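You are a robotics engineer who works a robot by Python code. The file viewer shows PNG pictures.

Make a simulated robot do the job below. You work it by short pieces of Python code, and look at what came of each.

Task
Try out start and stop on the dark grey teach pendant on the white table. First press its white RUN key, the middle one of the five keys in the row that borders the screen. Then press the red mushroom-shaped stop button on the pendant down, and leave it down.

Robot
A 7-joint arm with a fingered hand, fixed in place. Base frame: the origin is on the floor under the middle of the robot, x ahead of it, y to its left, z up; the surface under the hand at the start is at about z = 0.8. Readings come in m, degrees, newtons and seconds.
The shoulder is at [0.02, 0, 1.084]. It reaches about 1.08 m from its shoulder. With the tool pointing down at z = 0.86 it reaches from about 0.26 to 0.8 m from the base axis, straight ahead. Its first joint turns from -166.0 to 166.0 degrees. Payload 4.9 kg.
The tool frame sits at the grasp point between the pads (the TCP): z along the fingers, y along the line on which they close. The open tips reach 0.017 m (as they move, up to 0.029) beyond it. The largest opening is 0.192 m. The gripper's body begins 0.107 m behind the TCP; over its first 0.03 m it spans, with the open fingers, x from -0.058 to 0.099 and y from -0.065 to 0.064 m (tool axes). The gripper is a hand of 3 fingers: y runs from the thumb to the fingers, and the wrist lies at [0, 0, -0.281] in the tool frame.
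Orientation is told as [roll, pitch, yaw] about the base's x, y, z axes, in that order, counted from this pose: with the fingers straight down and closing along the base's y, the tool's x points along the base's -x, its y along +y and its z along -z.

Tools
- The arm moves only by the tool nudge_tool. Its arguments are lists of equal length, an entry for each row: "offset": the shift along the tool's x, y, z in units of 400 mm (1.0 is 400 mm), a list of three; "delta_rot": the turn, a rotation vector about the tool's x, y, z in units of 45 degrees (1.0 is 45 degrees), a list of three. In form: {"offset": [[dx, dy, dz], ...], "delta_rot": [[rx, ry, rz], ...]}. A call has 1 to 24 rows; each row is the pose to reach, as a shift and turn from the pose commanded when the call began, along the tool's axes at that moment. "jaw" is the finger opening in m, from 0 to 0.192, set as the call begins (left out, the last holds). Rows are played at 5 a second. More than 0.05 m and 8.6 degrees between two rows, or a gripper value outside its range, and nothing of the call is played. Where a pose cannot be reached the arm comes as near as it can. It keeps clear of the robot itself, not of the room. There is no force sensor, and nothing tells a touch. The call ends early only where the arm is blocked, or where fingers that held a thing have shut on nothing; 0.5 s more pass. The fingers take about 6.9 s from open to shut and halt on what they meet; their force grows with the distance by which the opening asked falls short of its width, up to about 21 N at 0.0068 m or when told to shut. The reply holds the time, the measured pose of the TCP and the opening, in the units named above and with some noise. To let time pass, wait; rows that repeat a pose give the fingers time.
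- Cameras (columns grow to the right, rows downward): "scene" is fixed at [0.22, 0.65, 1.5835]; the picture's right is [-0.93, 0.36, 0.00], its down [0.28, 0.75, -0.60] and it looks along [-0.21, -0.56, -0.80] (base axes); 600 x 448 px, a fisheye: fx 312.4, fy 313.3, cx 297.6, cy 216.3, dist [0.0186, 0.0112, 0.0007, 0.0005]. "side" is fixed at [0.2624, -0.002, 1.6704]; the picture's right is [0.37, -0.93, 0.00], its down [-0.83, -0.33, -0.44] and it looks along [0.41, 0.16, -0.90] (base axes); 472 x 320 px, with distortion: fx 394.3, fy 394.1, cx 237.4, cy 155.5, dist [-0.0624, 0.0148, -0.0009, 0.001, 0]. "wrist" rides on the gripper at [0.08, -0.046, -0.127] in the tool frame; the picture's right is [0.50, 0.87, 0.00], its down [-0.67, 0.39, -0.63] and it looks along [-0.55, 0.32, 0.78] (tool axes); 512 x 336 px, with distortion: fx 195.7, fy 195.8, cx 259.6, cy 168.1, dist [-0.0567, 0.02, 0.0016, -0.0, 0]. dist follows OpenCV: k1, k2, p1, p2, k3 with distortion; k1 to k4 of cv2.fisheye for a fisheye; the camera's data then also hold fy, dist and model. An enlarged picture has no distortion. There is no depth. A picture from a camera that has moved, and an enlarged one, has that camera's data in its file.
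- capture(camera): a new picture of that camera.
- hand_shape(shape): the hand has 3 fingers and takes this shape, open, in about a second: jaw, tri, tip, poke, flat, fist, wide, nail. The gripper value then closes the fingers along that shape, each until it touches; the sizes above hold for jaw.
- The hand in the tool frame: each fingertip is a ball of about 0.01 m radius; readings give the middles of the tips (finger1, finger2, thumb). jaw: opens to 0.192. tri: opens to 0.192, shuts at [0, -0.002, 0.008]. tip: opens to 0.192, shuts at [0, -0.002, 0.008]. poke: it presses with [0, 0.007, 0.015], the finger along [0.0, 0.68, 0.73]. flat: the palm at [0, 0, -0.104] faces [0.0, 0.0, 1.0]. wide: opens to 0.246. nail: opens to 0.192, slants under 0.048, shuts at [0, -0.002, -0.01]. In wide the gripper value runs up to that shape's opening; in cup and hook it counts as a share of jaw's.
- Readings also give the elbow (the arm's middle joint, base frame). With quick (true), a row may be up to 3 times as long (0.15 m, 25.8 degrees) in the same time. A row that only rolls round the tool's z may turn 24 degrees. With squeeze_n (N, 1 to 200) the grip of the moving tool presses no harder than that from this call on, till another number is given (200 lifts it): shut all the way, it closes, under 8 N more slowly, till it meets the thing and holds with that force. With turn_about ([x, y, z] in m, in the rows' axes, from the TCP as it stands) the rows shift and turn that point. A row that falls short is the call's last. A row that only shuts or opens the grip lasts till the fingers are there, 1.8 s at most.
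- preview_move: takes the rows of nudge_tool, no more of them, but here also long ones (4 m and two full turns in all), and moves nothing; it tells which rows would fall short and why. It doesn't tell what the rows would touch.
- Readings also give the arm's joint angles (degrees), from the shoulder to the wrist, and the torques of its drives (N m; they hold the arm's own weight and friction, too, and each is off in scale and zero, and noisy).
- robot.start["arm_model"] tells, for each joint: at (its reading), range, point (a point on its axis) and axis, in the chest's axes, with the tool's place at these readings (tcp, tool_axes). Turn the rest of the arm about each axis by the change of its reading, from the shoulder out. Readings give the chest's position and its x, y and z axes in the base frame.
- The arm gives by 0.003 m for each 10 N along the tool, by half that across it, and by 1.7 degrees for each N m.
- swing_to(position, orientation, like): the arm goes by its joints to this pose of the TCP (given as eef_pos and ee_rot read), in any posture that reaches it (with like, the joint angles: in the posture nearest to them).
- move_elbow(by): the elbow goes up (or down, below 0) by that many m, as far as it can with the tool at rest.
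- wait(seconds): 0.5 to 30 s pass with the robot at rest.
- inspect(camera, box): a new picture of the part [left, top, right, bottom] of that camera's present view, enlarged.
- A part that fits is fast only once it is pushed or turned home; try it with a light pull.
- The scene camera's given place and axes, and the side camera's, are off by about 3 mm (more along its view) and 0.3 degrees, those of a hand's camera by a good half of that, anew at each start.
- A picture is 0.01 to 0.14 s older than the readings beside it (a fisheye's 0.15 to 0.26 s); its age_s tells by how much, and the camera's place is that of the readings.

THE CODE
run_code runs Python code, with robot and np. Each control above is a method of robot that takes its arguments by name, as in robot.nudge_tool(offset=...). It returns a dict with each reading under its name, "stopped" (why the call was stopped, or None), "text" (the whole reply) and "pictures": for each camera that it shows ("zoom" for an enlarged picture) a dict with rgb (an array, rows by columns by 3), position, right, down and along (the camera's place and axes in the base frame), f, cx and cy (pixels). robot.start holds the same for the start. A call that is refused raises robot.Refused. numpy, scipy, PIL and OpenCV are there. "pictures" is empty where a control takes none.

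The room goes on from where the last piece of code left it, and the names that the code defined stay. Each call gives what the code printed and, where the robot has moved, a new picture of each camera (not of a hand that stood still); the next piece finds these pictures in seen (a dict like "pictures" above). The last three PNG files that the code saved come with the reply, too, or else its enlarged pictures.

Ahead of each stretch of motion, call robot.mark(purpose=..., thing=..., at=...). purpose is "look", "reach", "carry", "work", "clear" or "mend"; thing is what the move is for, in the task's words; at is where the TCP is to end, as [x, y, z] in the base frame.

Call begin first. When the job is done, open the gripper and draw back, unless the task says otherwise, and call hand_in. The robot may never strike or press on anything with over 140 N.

Request:
begin()

```text
The code runs in /workdir/runs/start0.
time: 0.0
eef_pos: [0.5265, 0.2071, 1.0969]
ee_rot: [0.0, -0.1, 0.0]
grip_width: 0.1916
shape: jaw
fingertips: [[0.0907, 0.0531, 0.0082], [-0.0909, 0.0532, 0.0081], [0.0, -0.1066, 0.0085]]
joint angles: [-29.4, 8.9, 9.1, 83.3, 0.0, 78.6, -60.6]
joint torques: [1.13, -20.4, -18.78, -14.05, -1.16, 0.07, 0.04]
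elbow: [0.1267, 0.0603, 1.4212]
chest position: [0.0006, 0.0005, 1.0834]
chest axes: [[1.0, -0.0004, -0.0001], [0.0004, 1.0, -0.0001], [0.0001, 0.0001, 1.0]]
at 0 s; pictures: scene, wrist, side
```

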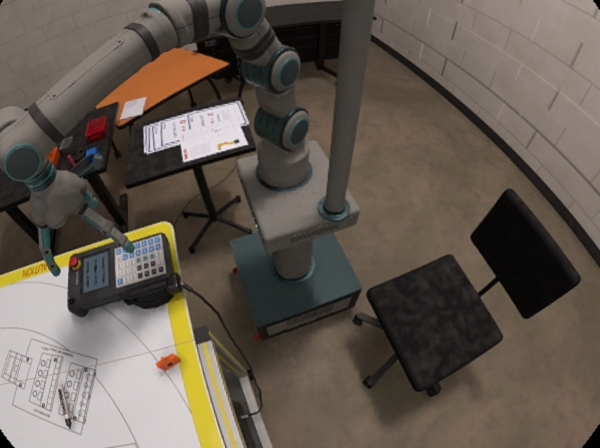

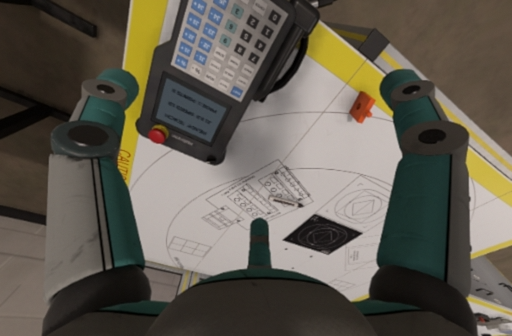

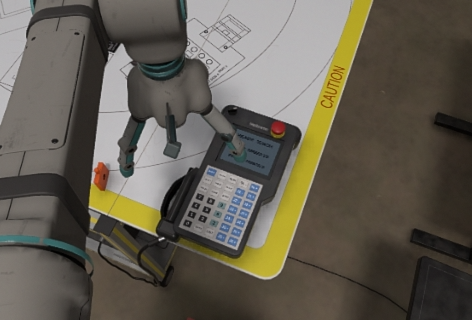

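```python
from PIL import Image
import cv2
print(robot.start.keys())
print(robot.start['arm_model'])
for c,p in robot.start['pictures'].items():
    print(c,{k:v for k,v in p.items() if k!='rgb'})
Z={}
for cam,box in [('side',[150,90,320,270]),('scene',[55,215,195,325]),('wrist',[125,0,325,175])]:
    r=robot.inspect(camera=cam,box=box)
    p=r['pictures']['zoom']; Z[cam]=p
    print(cam,p['rgb'].shape,{k:v for k,v in p.items() if k!='rgb'})
    Image.fromarray(p['rgb']).save(f'z_{cam}.png')
```

```text
dict_keys(['stopped', 'text', 'time', 'eef_pos', 'ee_rot', 'grip_width', 'shape', 'fingertips', 'joint angles', 'joint torques', 'elbow', 'chest position', 'chest axes', 'pictures', 'arm_model'])
{'at': [-29.42, 8.94, 9.14, 83.33, -0.01, 78.58, -60.56], 'range': [[-164.0, 164.0], [-84.0, 118.0], [-26.0, 95.0], [2.0, 147.0], [-164.0, 164.0], [-115.0, 115.0], [-172.0, 172.0]], 'point': [[0.0199, -0.0001, -0.1732], [0.0199, -0.0001, 0.0002], [0.0444, 0.0137, 0.1789], [0.1261, 0.0598, 0.3386], [0.248, 0.1286, 0.3507], [0.5261, 0.2071, 0.2941], [0.5261, 0.2071, 0.2241]], 'axis': [[0.0001, 0.0001, -1.0], [-0.4912, 0.871, 0.0], [-0.4912, 0.871, 0.0], [-0.4912, 0.871, 0.0], [0.8538, 0.4815, -0.1979], [-0.4912, 0.871, -0.0001], [0.0002, 0.0, -1.0]], 'slides': [False, False, False, False, False, False, False], 'tcp': [0.5262, 0.2071, 0.0129], 'tool_axes': [[-1.0, 0.0004, -0.0002], [0.0004, 1.0, 0.0], [0.0002, 0.0, -1.0]]}
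scene {'position': array([0.22  , 0.65  , 1.5835]), 'right': array([-0.9346,  0.3556,  0.    ]), 'down': array([ 0.2839,  0.7461, -0.6023]), 'along': array([-0.2142, -0.5629, -0.7983]), 'f': 312.4, 'cx': 297.6, 'cy': 216.3, 'fy': 313.3, 'dist': array([0.0186, 0.0112, 0.0007, 0.0005]), 'model': 'fisheye', 'age_s': 0.171}
wrist {'position': array([0.4469, 0.1614, 1.2245]), 'right': array([-4.997e-01,  8.662e-01,  6.000e-04]), 'down': array([0.6722, 0.3874, 0.6309]), 'along': array([ 0.5463,  0.3157, -0.7758]), 'f': 195.7, 'cx': 259.6, 'cy': 168.1, 'fy': 195.8, 'dist': array([-0.0567,  0.02  ,  0.0016, -0.    ,  0.    ]), 'model': 'radial', 'age_s': 0.051}
side {'position': array([ 0.2624, -0.002 ,  1.6704]), 'right': array([ 0.3703, -0.9289,  0.    ]), 'down': array([-0.8339, -0.3325, -0.4405]), 'along': array([ 0.4092,  0.1632, -0.8977]), 'f': 394.3, 'cx': 237.4, 'cy': 155.5, 'fy': 394.1, 'dist': array([-0.0624,  0.0148, -0.0009,  0.001 ,  0.    ]), 'model': 'radial', 'age_s': 0.041}
side (319, 472, 3) {'position': array([ 0.2624, -0.002 ,  1.6704]), 'right': array([ 0.3703, -0.9289,  0.    ]), 'down': array([-0.8339, -0.3325, -0.4405]), 'along': array([ 0.4092,  0.1632, -0.8977]), 'f': 692.9, 'cx': 240.4, 'cy': 115.6, 'age_s': 0.041}
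scene (600, 600, 3) {'position': array([0.22  , 0.65  , 1.5835]), 'right': array([-0.9346,  0.3556,  0.    ]), 'down': array([ 0.2839,  0.7461, -0.6023]), 'along': array([-0.2142, -0.5629, -0.7983]), 'f': 898.3, 'cx': 905.2, 'cy': 99.8, 'age_s': 0.171}
wrist (333, 512, 3) {'position': array([0.4469, 0.1614, 1.2245]), 'right': array([-4.997e-01,  8.662e-01,  6.000e-04]), 'down': array([0.6722, 0.3874, 0.6309]), 'along': array([ 0.5463,  0.3157, -0.7758]), 'f': 356.2, 'cx': 322.1, 'cy': 320.1, 'age_s': 0.051}
at 0 s; pictures: z_side.png, z_scene.png, z_wrist.png
```

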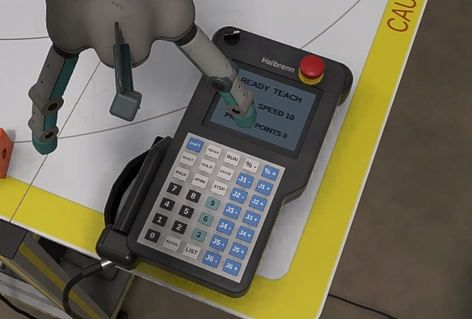

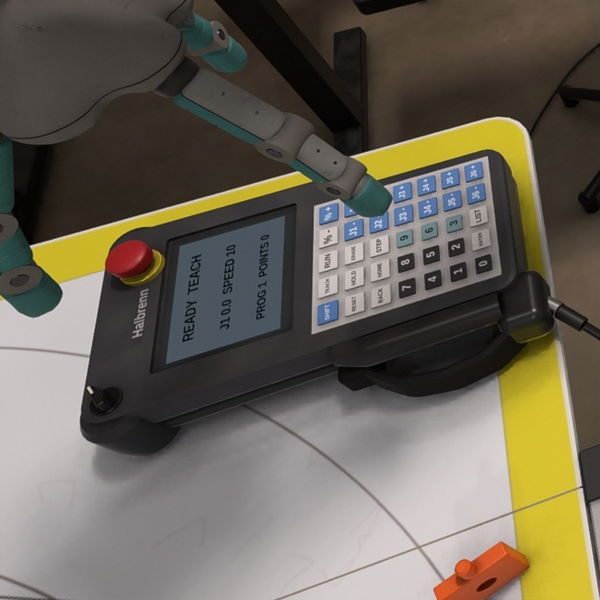

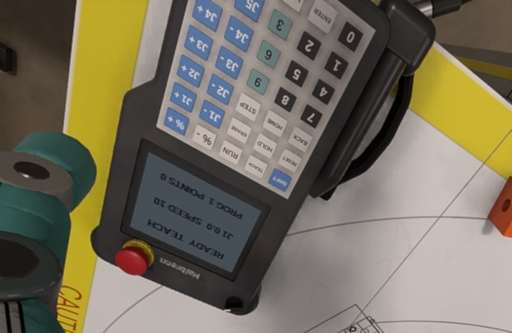

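```python
def zoom(cam,box,name):
    r=robot.inspect(camera=cam,box=box)
    p=r['pictures']['zoom']; Z[name]=p
    print(name,p['rgb'].shape,p['f'],p['cx'],p['cy'])
    im=Image.fromarray(p['rgb']); im=im.resize((im.width*2,im.height*2),Image.LANCZOS); im.save(f'{name}.png')
    return p
zoom('side',[178,160,272,258],'k_side')
zoom('scene',[108,230,172,294],'k_scene')
zoom('wrist',[165,10,290,105],'k_wrist');
```

```text
k_side (319, 472, 3) 1274.0 276.4 -14.8
k_scene (600, 600, 3) 2155.6 1513.8 -59.4
k_wrist (333, 512, 3) 644.6 366.1 542.2
at 0 s; pictures: k_side.png, k_scene.png, k_wrist.png
```

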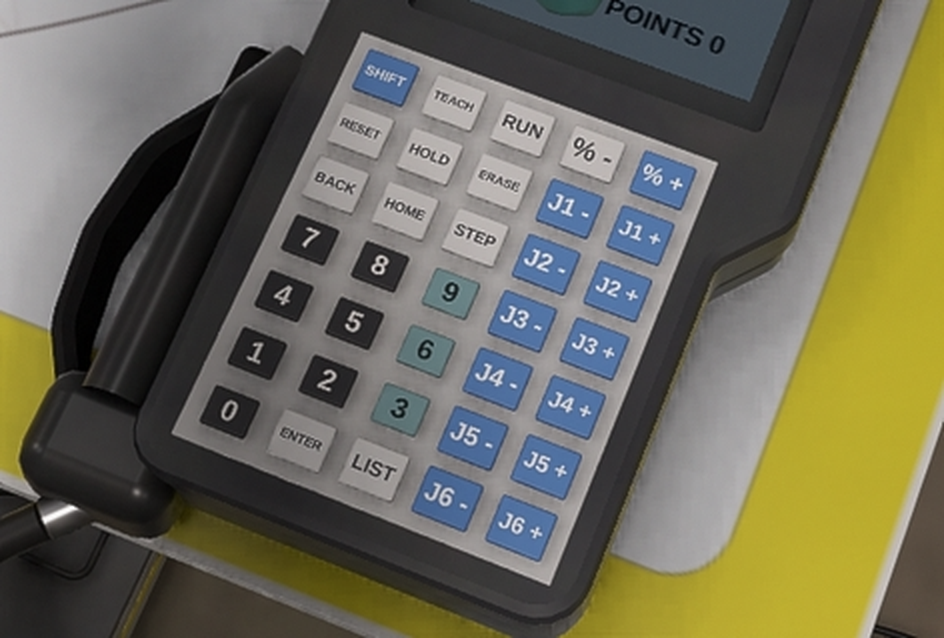

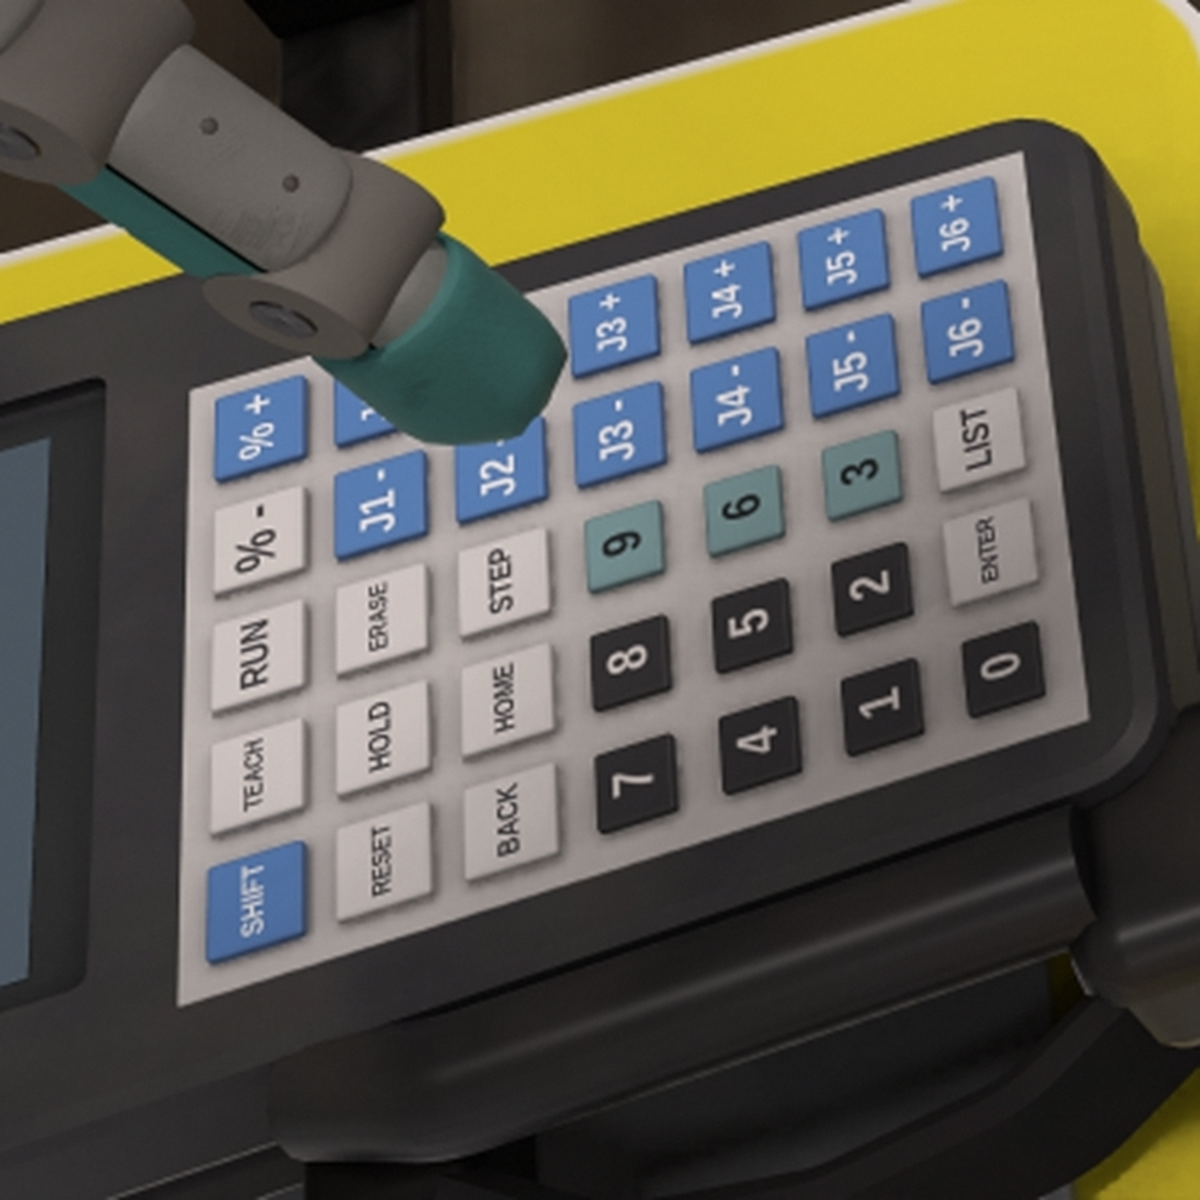

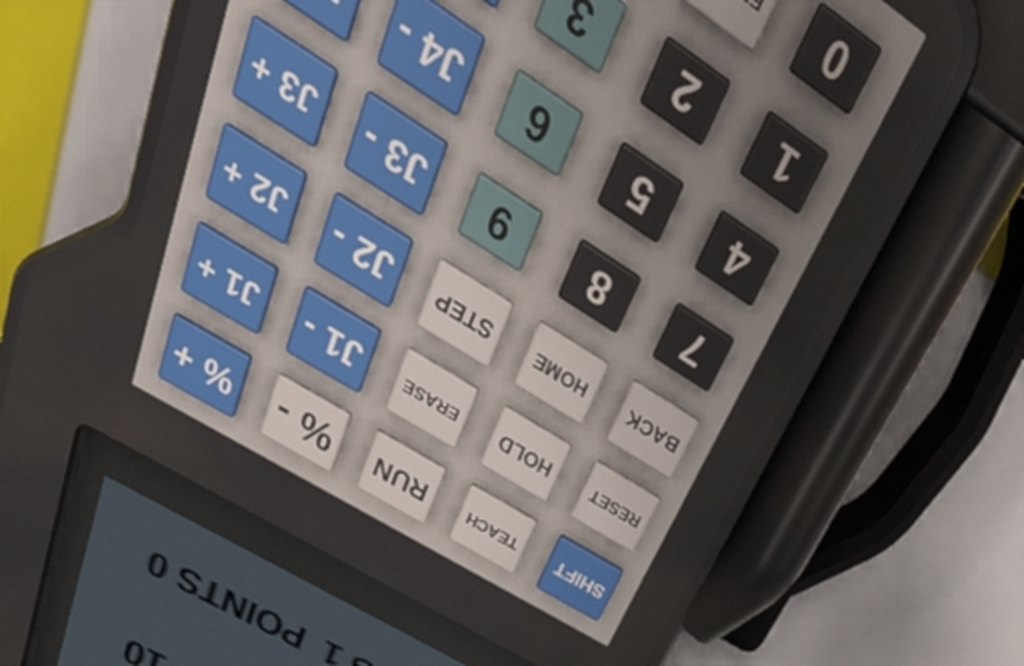

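```python
def ray(p,u,v,s=2):
    u=(u+0.5)/s-0.5; v=(v+0.5)/s-0.5
    d=p['along']+p['right']*(u-p['cx'])/p['f']+p['down']*(v-p['cy'])/p['f']
    return np.array(p['position']),d/np.linalg.norm(d)
def tri(rs):
    A=np.zeros((3,3));b=np.zeros(3)
    for o,d in rs:
        M=np.eye(3)-np.outer(d,d);A+=M;b+=M@o
    x=np.linalg.solve(A,b)
    return x,[np.round(((np.eye(3)-np.outer(d,d))@(o-x))*1000,1) for o,d in rs]
def proj(p,X,s=2):
    d=np.array(X)-p['position']
    u=p['cx']+p['f']*(d@p['right'])/(d@p['along']); v=p['cy']+p['f']*(d@p['down'])/(d@p['along'])
    return np.array([(u+0.5)*s-0.5,(v+0.5)*s-0.5])
obs={'RUN':[(523,128),(256,656),(402,477)],
'SHIFT':[(386,77),(255,901),(580,577)],
'%+':[(663,179),(259,427),(205,365)],
'0':[(229,411),(1002,667),(835,59)],
'9':[(450,292),(623,546),(500,221)],
'7':[(309,238),(636,782),(693,347)],
'J3+':[(594,346),(613,324),(285,81)],
'cTL':[(362,32),(178,1006),(608,645)],
'cTR':[(718,162),(190,390),(132,383)],
'cBL':[(173,433),(1089,719),(925,36)]}
P={}
for k,o in obs.items():
    rs=[ray(Z[n],*uv) for n,uv in zip(['k_side','k_scene','k_wrist'],o)]
    x,e=tri(rs);P[k]=x
    print(k,np.round(x,4),e)
zoom('side',[250,105,310,155],'e_side')
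zoom('scene',[58,248,98,288],'e_scene')
zoom('wrist',[130,105,200,165],'e_wrist');
```

```text
RUN [0.5664 0.1314 0.8687] [array([ 2. , -0.2,  0.7]), array([-1.1, -0.2, -0.4]), array([-0.9,  0.4, -0.3])]
SHIFT [0.5665 0.1821 0.8684] [array([ 2.2, -0.2,  0.8]), array([-1.1, -0.1, -0.5]), array([-1.1,  0.3, -0.3])]
%+ [0.5663 0.0805 0.8691] [array([ 2.2, -0.2,  0.8]), array([-1.3, -0.2, -0.4]), array([-1. ,  0.4, -0.4])]
0 [0.4395 0.1824 0.8692] [array([ 2.2, -0.2,  0.4]), array([-1.7, -0.1, -0.5]), array([-0.5,  0.2,  0. ])]
9 [0.5029 0.1316 0.8692] [array([ 2.3, -0.1,  0.7]), array([-1.4, -0. , -0.5]), array([-0.9,  0.1, -0.1])]
7 [0.5029 0.1824 0.8691] [array([2.3, 0. , 0.7]), array([-1.6, -0. , -0.6]), array([-0.7,  0. , -0.1])]
J3+ [0.5028 0.0808 0.8698] [array([ 2.6, -0.2,  0.8]), array([-1.7, -0.1, -0.6]), array([-0.9,  0.3, -0.2])]
cTL [0.5798 0.1971 0.8666] [array([ 2.1, -0.2,  0.8]), array([-1.2, -0.2, -0.5]), array([-0.9,  0.4, -0.3])]
cTR [0.5797 0.0655 0.867 ] [array([ 2.2, -0.1,  0.9]), array([-1.4, -0.3, -0.5]), array([-0.8,  0.4, -0.4])]
cBL [0.4266 0.197  0.8664] [array([ 2.4, -0.4,  0.4]), array([-1.8, -0.1, -0.5]), array([-0.6,  0.5,  0.1])]
e_side (319, 472, 3) 2511.0 -35.9 322.1
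e_scene (600, 600, 3) 2238.2 2200.8 -152.2
e_wrist (333, 512, 3) 1053.4 775.5 349.7
at 0 s; pictures: e_side.png, e_scene.png, e_wrist.png
```

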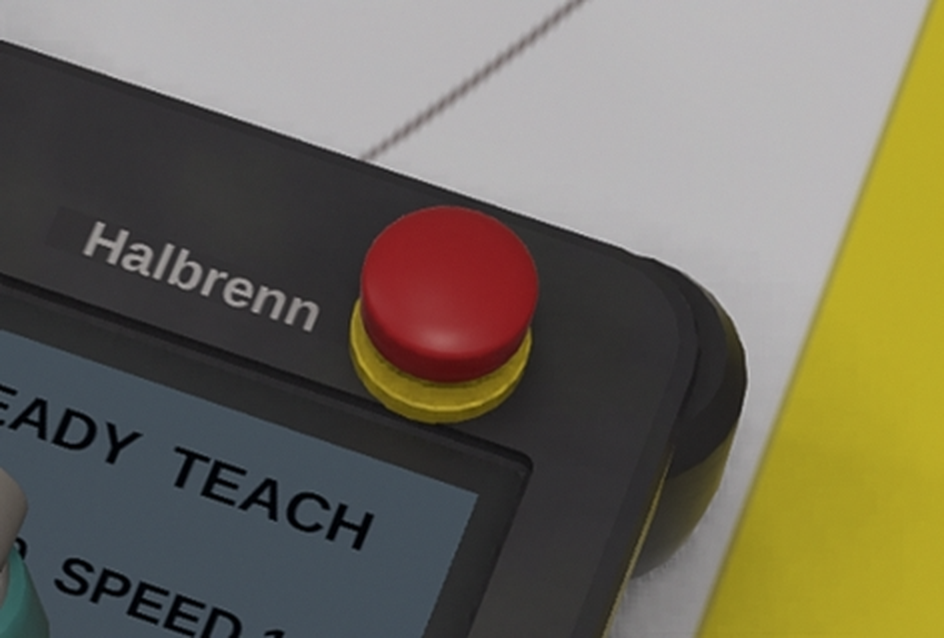

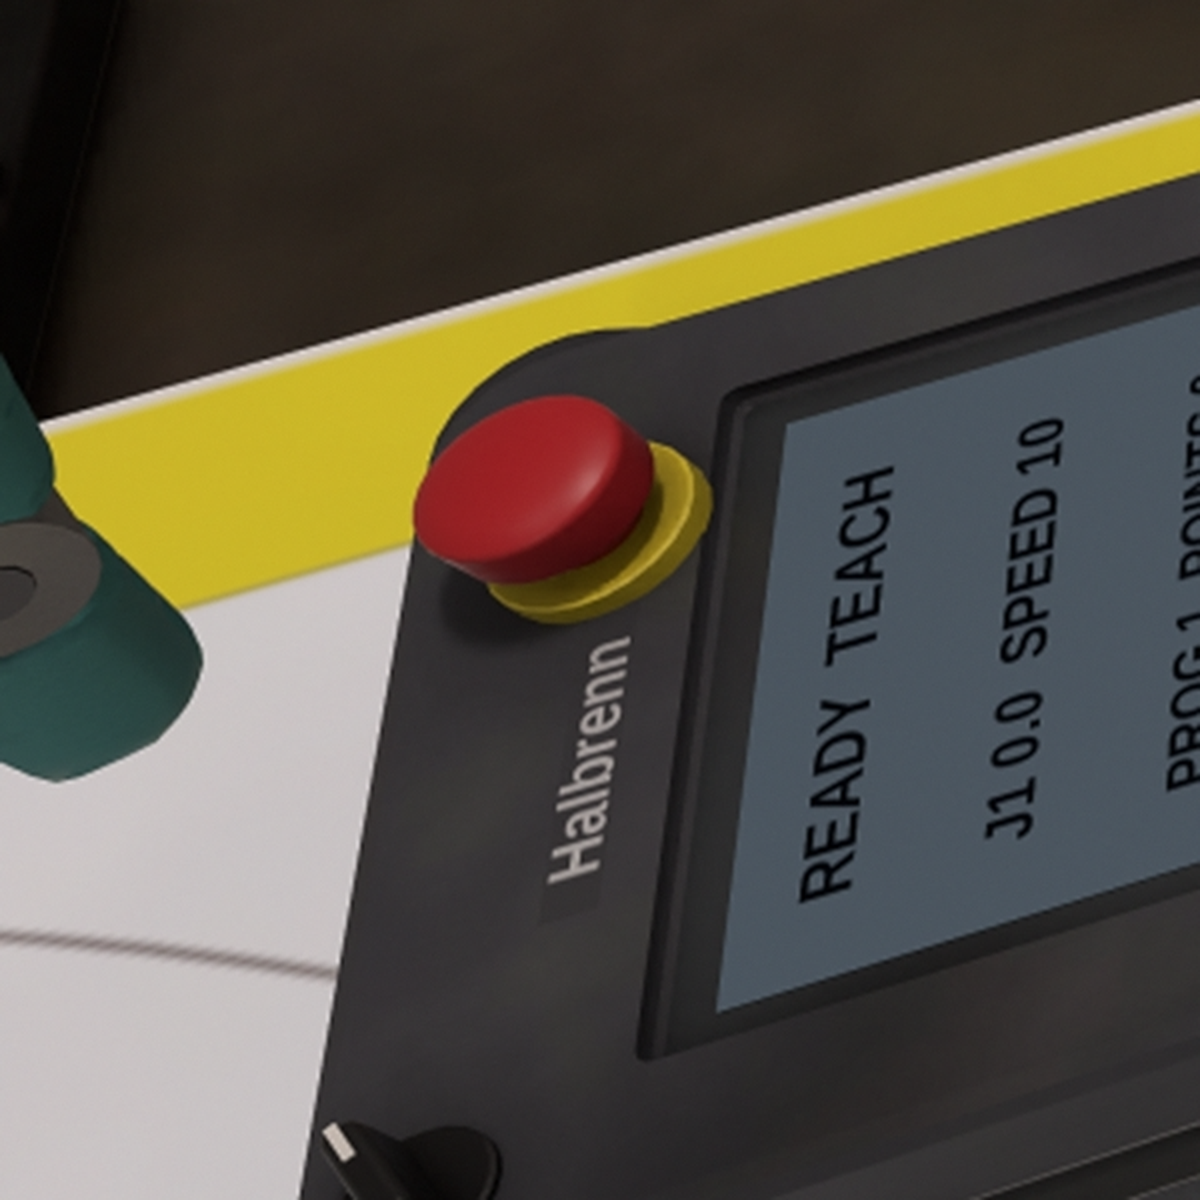

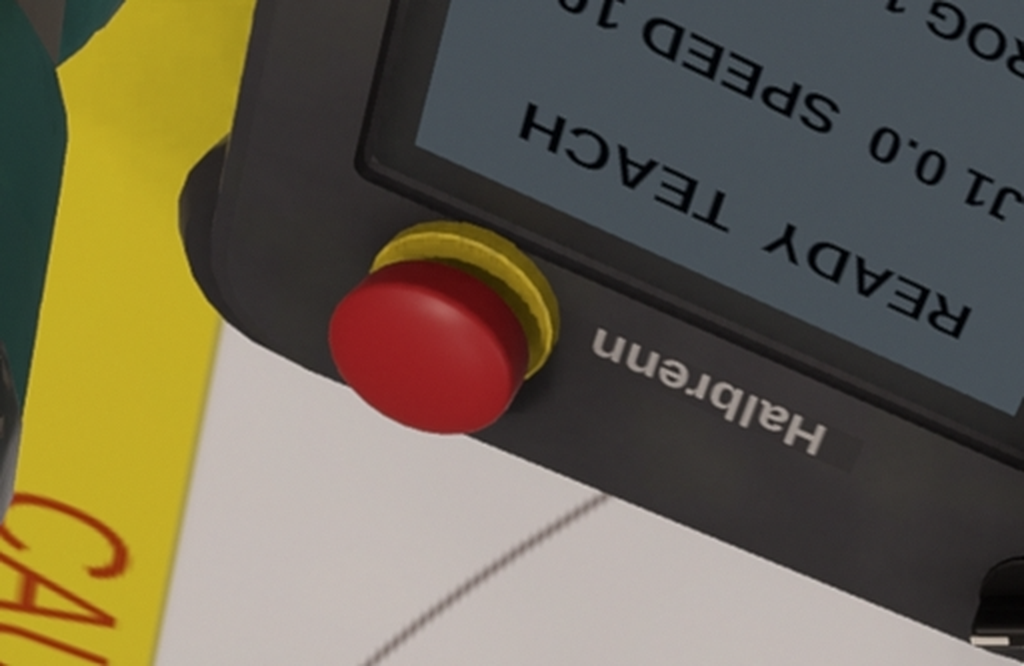

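```python
for k,o in {'stop':[(450,281),(517,477),(424,360)],'scrTR':[(478,494),(787,424),(416,146)]}.items():
    x,e=tri([ray(Z[n],*uv) for n,uv in zip(['e_side','e_scene','e_wrist'],o)]);P[k]=x
    print(k,np.round(x,4),e)
robot.mark(purpose="reach",thing="white RUN key",at=[0.566,0.124,0.90])
r=robot.hand_shape(shape='poke')
print(r['text'])
```

```text
stop [0.7186 0.08   0.8884] [array([ 2. , -0. ,  1.2]), array([-1. , -0.6, -0.2]), array([-1. ,  0.7, -0.9])]
scrTR [0.6939 0.0634 0.8619] [array([ 1.9, -0. ,  1. ]), array([-1.2, -0.5, -0.4]), array([-0.7,  0.5, -0.6])]
time: 1.6
eef_pos: [0.5265, 0.2071, 1.097]
ee_rot: [0.0, -0.1, 0.0]
grip_width: 0.0
shape: poke
fingertips: [[0.0229, 0.0128, -0.037], [-0.024, 0.0134, -0.0376], [0.0001, 0.0021, 0.0073]]
joint angles: [-29.4, 8.9, 9.1, 83.3, 0.0, 78.6, -60.6]
joint torques: [1.11, -20.5, -18.82, -13.93, -1.17, 0.05, 0.06]
elbow: [0.1267, 0.0603, 1.4212]
chest position: [0.0006, 0.0005, 1.0834]
chest axes: [[1.0, -0.0004, -0.0001], [0.0004, 1.0, -0.0001], [0.0001, 0.0001, 1.0]]
at 2 s; pictures: scene, wrist, side
```

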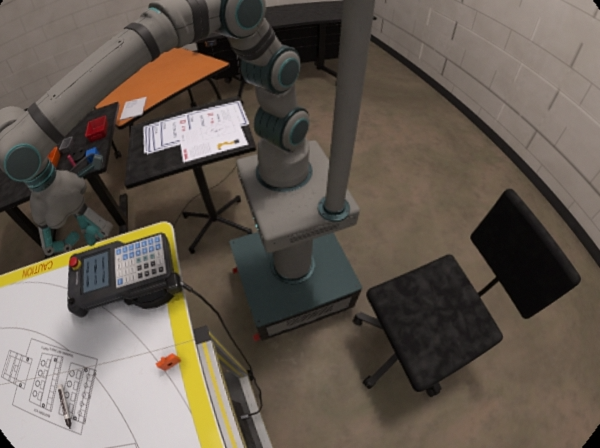

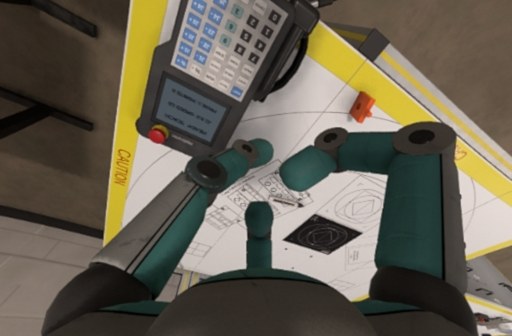

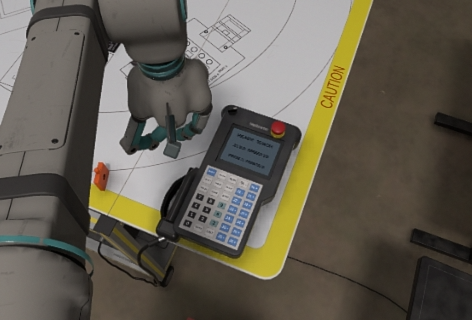

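```python
from scipy.spatial.transform import Rotation as Rot
R0=np.diag([-1.,1,-1])
def Rof(rpy): return Rot.from_euler('xyz',rpy,degrees=True).as_matrix()@R0
last=r
from PIL import ImageDraw
def zoom(cam,box,name,pts=()):
    r=robot.inspect(camera=cam,box=box)
    p=r['pictures']['zoom']; Z[name]=p
    im=Image.fromarray(p['rgb']); im=im.resize((im.width*2,im.height*2),Image.LANCZOS)
    d=ImageDraw.Draw(im)
    for X in pts:
        u,v=proj(p,X); d.ellipse([u-3,v-3,u+3,v+3],outline=(255,0,255))
    im.save(f'{name}.png')
    print(name,p['rgb'].shape,p['f'],p['cx'],p['cy'],[np.round(proj(p,X)) for X in pts])
    return p
R=Rof(last['ee_rot']);t=np.array(last['eef_pos'])
pts=[t+R@np.array(last['fingertips'][2]),t+R@np.array([0,.007,.015])]
zoom('wrist',[180,115,310,205],'t_wrist',pts)
zoom('scene',[35,200,115,270],'t_scene',pts)
zoom('side',[115,100,215,165],'t_side',pts);
```

```text
t_wrist (333, 512, 3) 715.0 310.5 196.9 [array([636., 280.]), array([670., 261.])]
t_scene (600, 600, 3) 1360.6 1492.2 193.1 [array([894., 649.]), array([914., 686.])]
t_side (319, 472, 3) 1843.9 576.8 267.6 [array([607., 344.]), array([589., 355.])]
at 2 s; pictures: t_wrist.png, t_scene.png, t_side.png
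```

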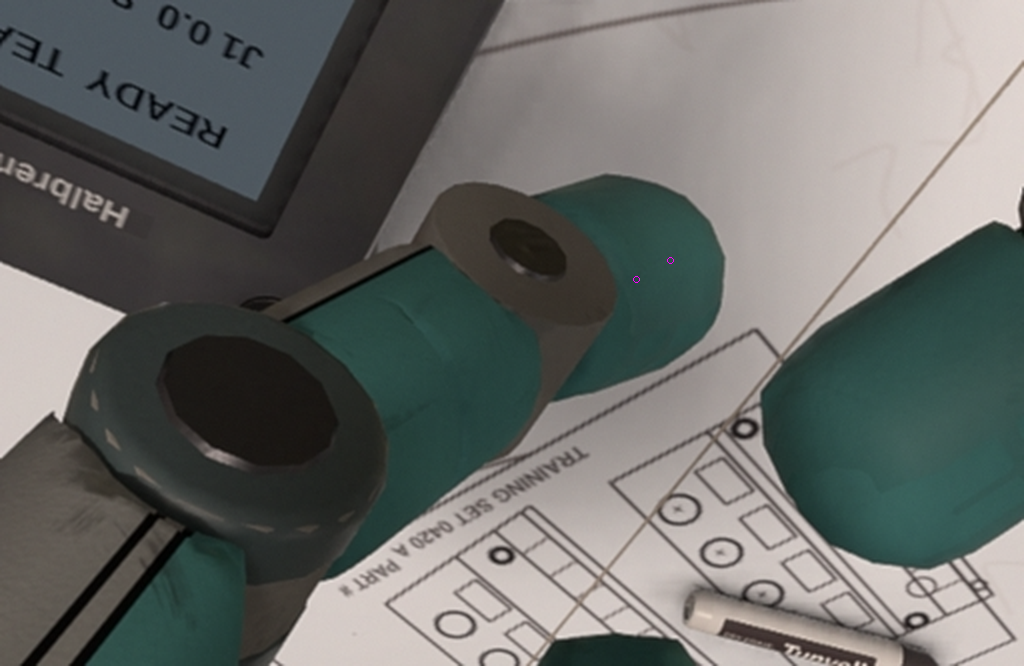

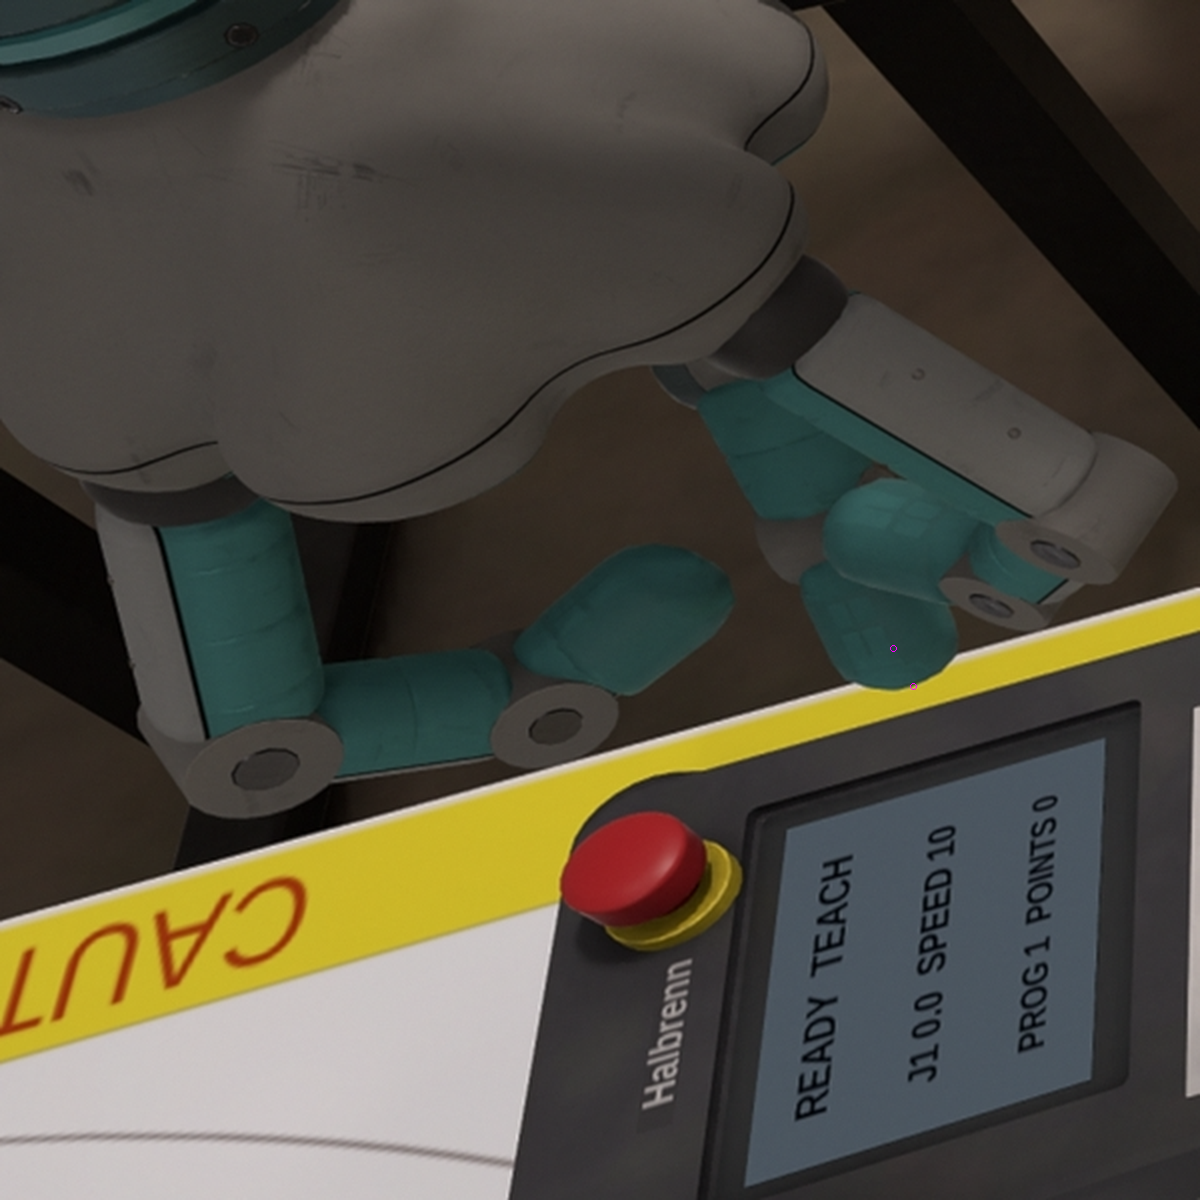

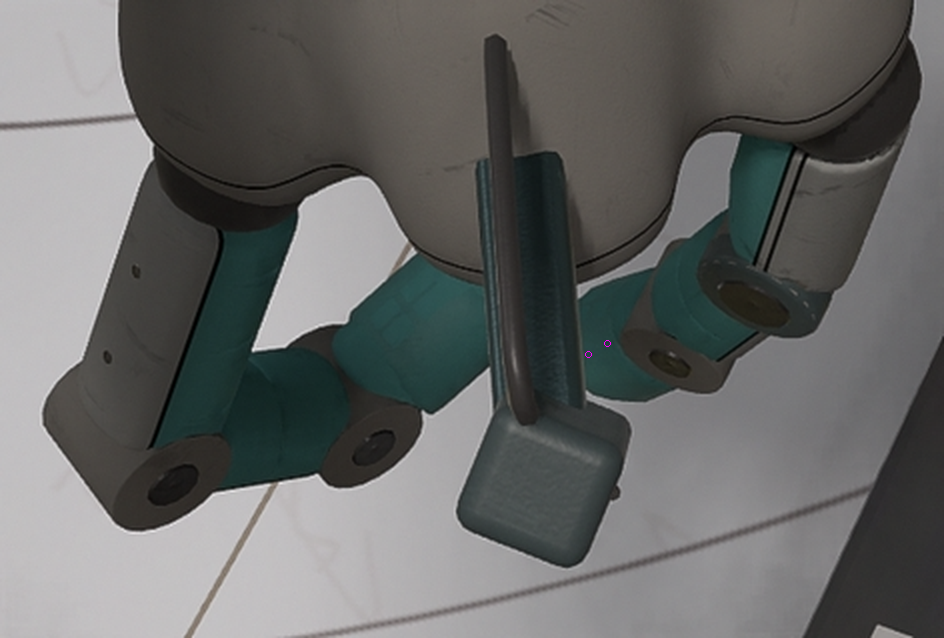

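```python
cmd=np.array(last['eef_pos']); Rc=R0.copy()
def rows_to(points):
    return [list(Rc.T@(np.array(p)-cmd)/0.4) for p in points]
def play(points,**kw):
    global cmd,last
    off=rows_to(points)
    last=robot.nudge_tool(offset=off,delta_rot=[[0,0,0]]*len(off),**kw)
    cmd=np.array(points[-1])
    print('cmd',np.round(cmd,4),'stopped',last['stopped']);print(last['text'])
    return last
def line(a,b,n):
    s=np.arange(1,n+1)/n; s=3*s**2-2*s**3
    return [np.array(a)+(np.array(b)-np.array(a))*k for k in s]
hover=P['RUN']+np.array([0,-0.0025,0.017+0.02])
pts_=line(cmd,hover,10)
print(robot.preview_move(offset=rows_to(pts_+[P['stop']+[0,0,0.04],P['stop']]),delta_rot=[[0,0,0]]*12)['text'])
robot.mark(purpose="reach",thing="white RUN key",at=[float(v) for v in hover])
play(pts_)
R=Rof(last['ee_rot']);t=np.array(last['eef_pos'])
c=t+R@np.array(last['fingertips'][2])
pts=[c,c-[0,0,0.01],P['RUN'],P['SHIFT'],P['%+'],P['9'],P['7']]
zoom('wrist',[170,70,350,200],'h_wrist',pts)
zoom('scene',[95,230,159,294],'h_scene',pts)
zoom('side',[178,150,272,238],'h_side',pts);
```

```text
every row is in reach
fingertips at the last pose, as now bent (base frame): [[0.695, 0.093, 0.925], [0.742, 0.093, 0.926], [0.718, 0.082, 0.881]]
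cmd [0.5664 0.1289 0.9057] stopped None
time: 4.0
eef_pos: [0.5656, 0.1269, 0.9065]
ee_rot: [0.0, 0.0, -0.1]
grip_width: 0.0
shape: poke
fingertips: [[0.0247, 0.0136, -0.0386], [-0.0257, 0.0159, -0.0392], [0.0, -0.0005, 0.0077]]
joint angles: [-20.1, 15.6, 18.7, 89.0, 0.0, 56.9, -69.8]
joint torques: [0.69, -23.42, -19.55, -12.4, -1.04, -0.02, 0.09]
elbow: [0.1932, 0.0638, 1.3832]
joints allow a turn about the tool's z of: [240.0, -100.0]
chest position: [0.0006, 0.0005, 1.0834]
chest axes: [[1.0, -0.0004, -0.0001], [0.0004, 1.0, -0.0001], [0.0001, 0.0001, 1.0]]
h_wrist (333, 512, 3) 489.9 254.9 252.0 [array([500., 410.]), array([501., 378.]), array([522., 336.]), array([733., 444.]), array([270., 207.]), array([731.,  24.]), array([967., 185.])]
h_scene (600, 600, 3) 2053.4 1571.4 -48.4 [array([418., 545.]), array([446., 570.]), array([496., 643.]), array([494., 876.]), array([498., 425.]), array([844., 538.]), array([855., 763.])]
h_side (319, 472, 3) 1422.0 281.1 19.7 [array([539., 191.]), array([539., 204.]), array([526., 221.]), array([373., 165.]), array([682., 279.]), array([444., 406.]), array([287., 345.])]
at 4 s; pictures: scene, wrist, side, h_wrist.png, h_scene.png, h_side.png
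```

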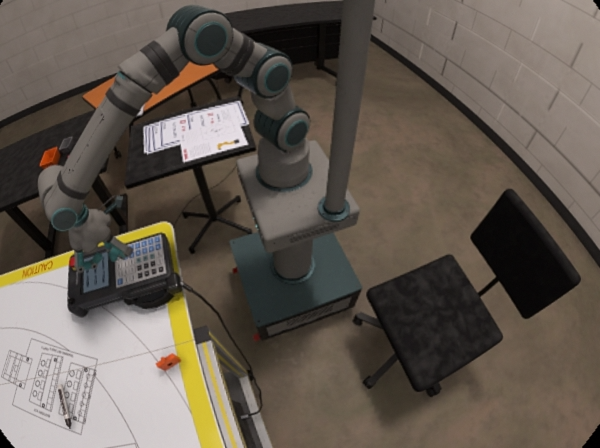

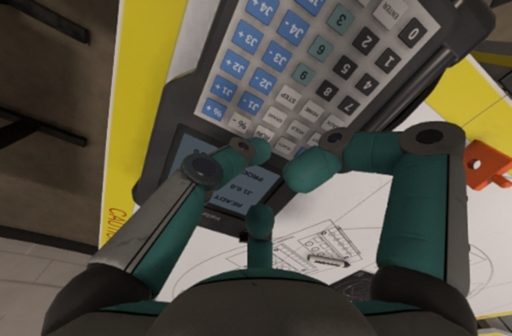

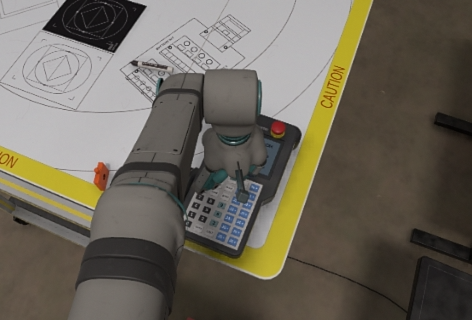

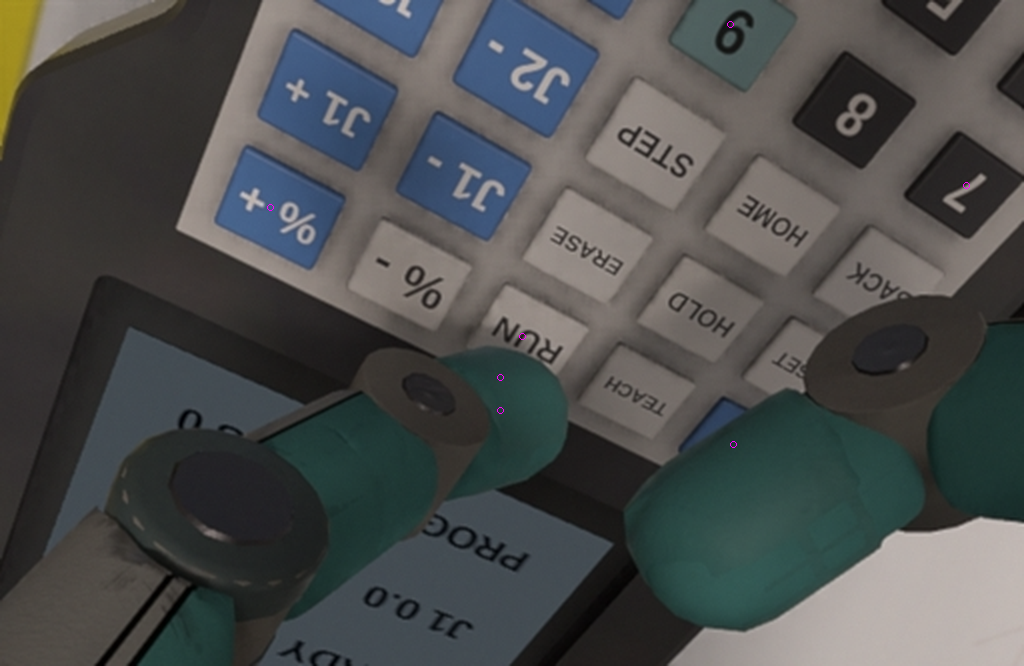

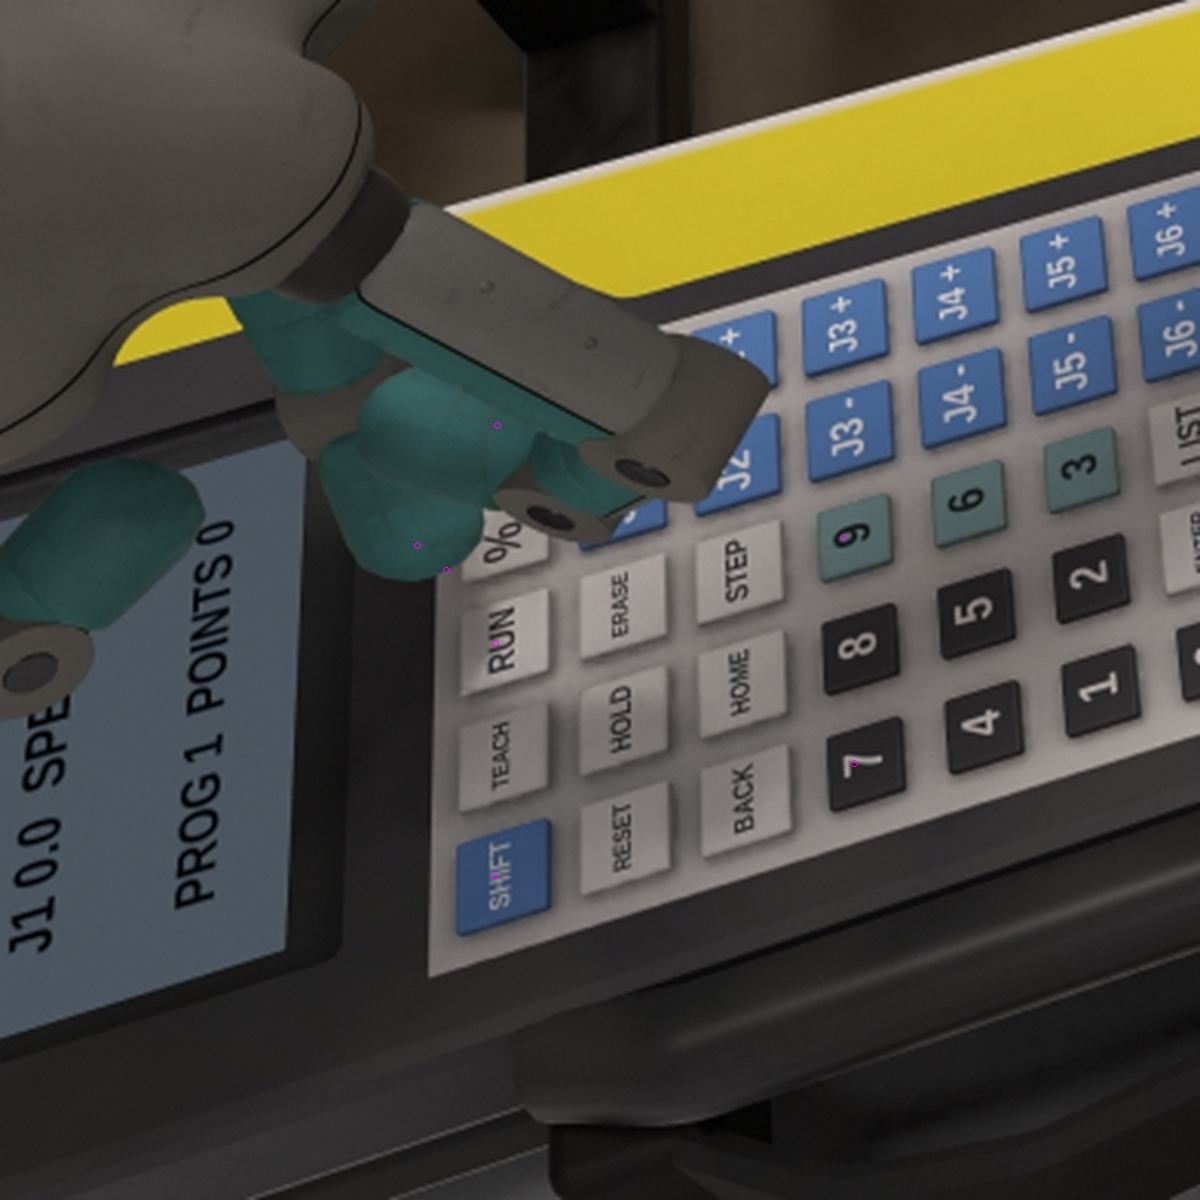

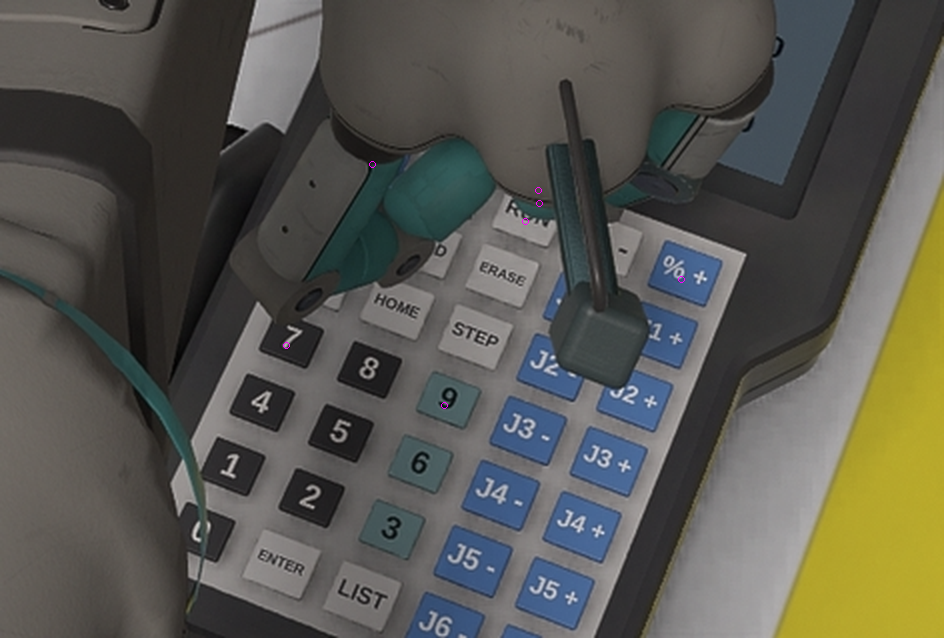

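```python
q=robot.capture(camera='wrist');print(q['text']);print(q['pictures']['wrist']['position'],Z['h_wrist']['position'])
o2={'%+':(279,208),'9':(733,31),'7':(965,186),'cTR':(176,228),'RUN':(527,341)}
for k,uv in o2.items():
    x,e=tri([ray(Z['k_wrist'],*obs[k][2]),ray(Z['h_wrist'],*uv)])
    x4,e4=tri([ray(Z[n],*u) for n,u in zip(['k_side','k_scene','k_wrist'],obs[k])]+[ray(Z['h_wrist'],*uv)]*4)
    print(k,np.round(P[k],4),np.round(x,4),e,np.round(x4,4))
# Jacobian for reading the contact force from the joint torques
am=robot.start['arm_model']
def fk(qd):
    pts=np.array(am['point']);ax=np.array(am['axis']);tcp=np.array(am['tcp'])
    for i in range(7):
        Rr=Rot.from_rotvec(ax[i]/np.linalg.norm(ax[i])*np.radians(qd[i]-am['at'][i])).as_matrix()
        pts[i+1:]=(pts[i+1:]-pts[i])@Rr.T+pts[i];ax[i+1:]=ax[i+1:]@Rr.T;tcp=Rr@(tcp-pts[i])+pts[i]
    return tcp,np.cross(ax,tcp-pts)
print(fk(last['joint angles']))
```

```text
taken
[0.4871 0.0829 1.0338] [0.4871 0.0829 1.0338]
%+ [0.5663 0.0805 0.8691] [0.5639 0.0819 0.8728] [array([ 0., -0.,  0.]), array([-0.,  0., -0.])] [0.5655 0.0815 0.87  ]
9 [0.5029 0.1316 0.8692] [0.5026 0.1319 0.8706] [array([-0.8, -0.1, -0.1]), array([0.8, 0.1, 0.1])] [0.5031 0.132  0.8699]
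7 [0.5029 0.1824 0.8691] [0.5028 0.1825 0.8686] [array([-0.5, -0. , -0.1]), array([0.5, 0. , 0.1])] [0.5031 0.1824 0.8689]
cTR [0.5797 0.0655 0.867 ] [0.5767 0.0676 0.8721] [array([ 0.2, -0.2,  0.1]), array([-0.2,  0.2, -0.1])] [0.579  0.0668 0.868 ]
RUN [0.5664 0.1314 0.8687] [0.5649 0.1319 0.8718] [array([-0.4,  0.2, -0.2]), array([ 0.4, -0.2,  0.2])] [0.566  0.132  0.8702]
(array([ 0.565684  ,  0.12704085, -0.17780719]), array([[ 1.27140390e-01, -5.45783536e-01, -4.18643147e-05],
       [-1.67160600e-01, -6.11619777e-02, -5.56210783e-01],
       [-3.30773495e-01, -1.21039510e-01, -5.07556777e-01],
       [-4.50162513e-01, -1.64734674e-01, -3.72877948e-01],
       [-1.16100998e-01,  2.08236624e-01, -5.70180609e-02],
       [-2.64065351e-01, -9.66209330e-02,  9.41841771e-04],
       [-8.39144373e-08, -5.77599018e-05,  6.55789565e-08]]))
at 4 s; pictures: none, as the robot has not moved
```

```python
hov=last
tgt=np.array([0.5668,0.1318,0.883])
robot.mark(purpose="work",thing="white RUN key",at=[float(v) for v in tgt])
play([[0.5666,0.1305,0.902],[0.5668,0.1318,0.896],[0.5668,0.1318,0.891],[0.5668,0.1318,0.8875],[0.5668,0.1318,0.885],tgt])
zoom('wrist',[170,90,350,220],'p_wrist')
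zoom('scene',[75,235,145,300],'p_scene');
```

```text
cmd [0.5668 0.1318 0.883 ] stopped None
time: 5.4
eef_pos: [0.5659, 0.1325, 0.8825]
ee_rot: [0.0, -0.1, 0.0]
grip_width: 0.0
shape: poke
fingertips: [[0.0247, 0.0136, -0.0386], [-0.0257, 0.0159, -0.0392], [0.001, -0.0001, 0.0074]]
joint angles: [-20.6, 17.0, 19.8, 88.9, 0.0, 54.3, -69.3]
joint torques: [0.87, -22.96, -18.82, -11.49, -0.85, 0.01, 0.07]
elbow: [0.1994, 0.0672, 1.3809]
joints allow a turn about the tool's z of: [240.0, -100.0]
chest position: [0.0006, 0.0005, 1.0834]
chest axes: [[1.0, -0.0004, -0.0001], [0.0004, 1.0, 0.0], [0.0001, 0.0, 1.0]]
p_wrist (333, 512, 3) 492.5 254.9 200.6 []
p_scene (600, 600, 3) 1744.1 1522.4 -41.9 []
at 5 s; pictures: scene, wrist, side, p_wrist.png, p_scene.png
```

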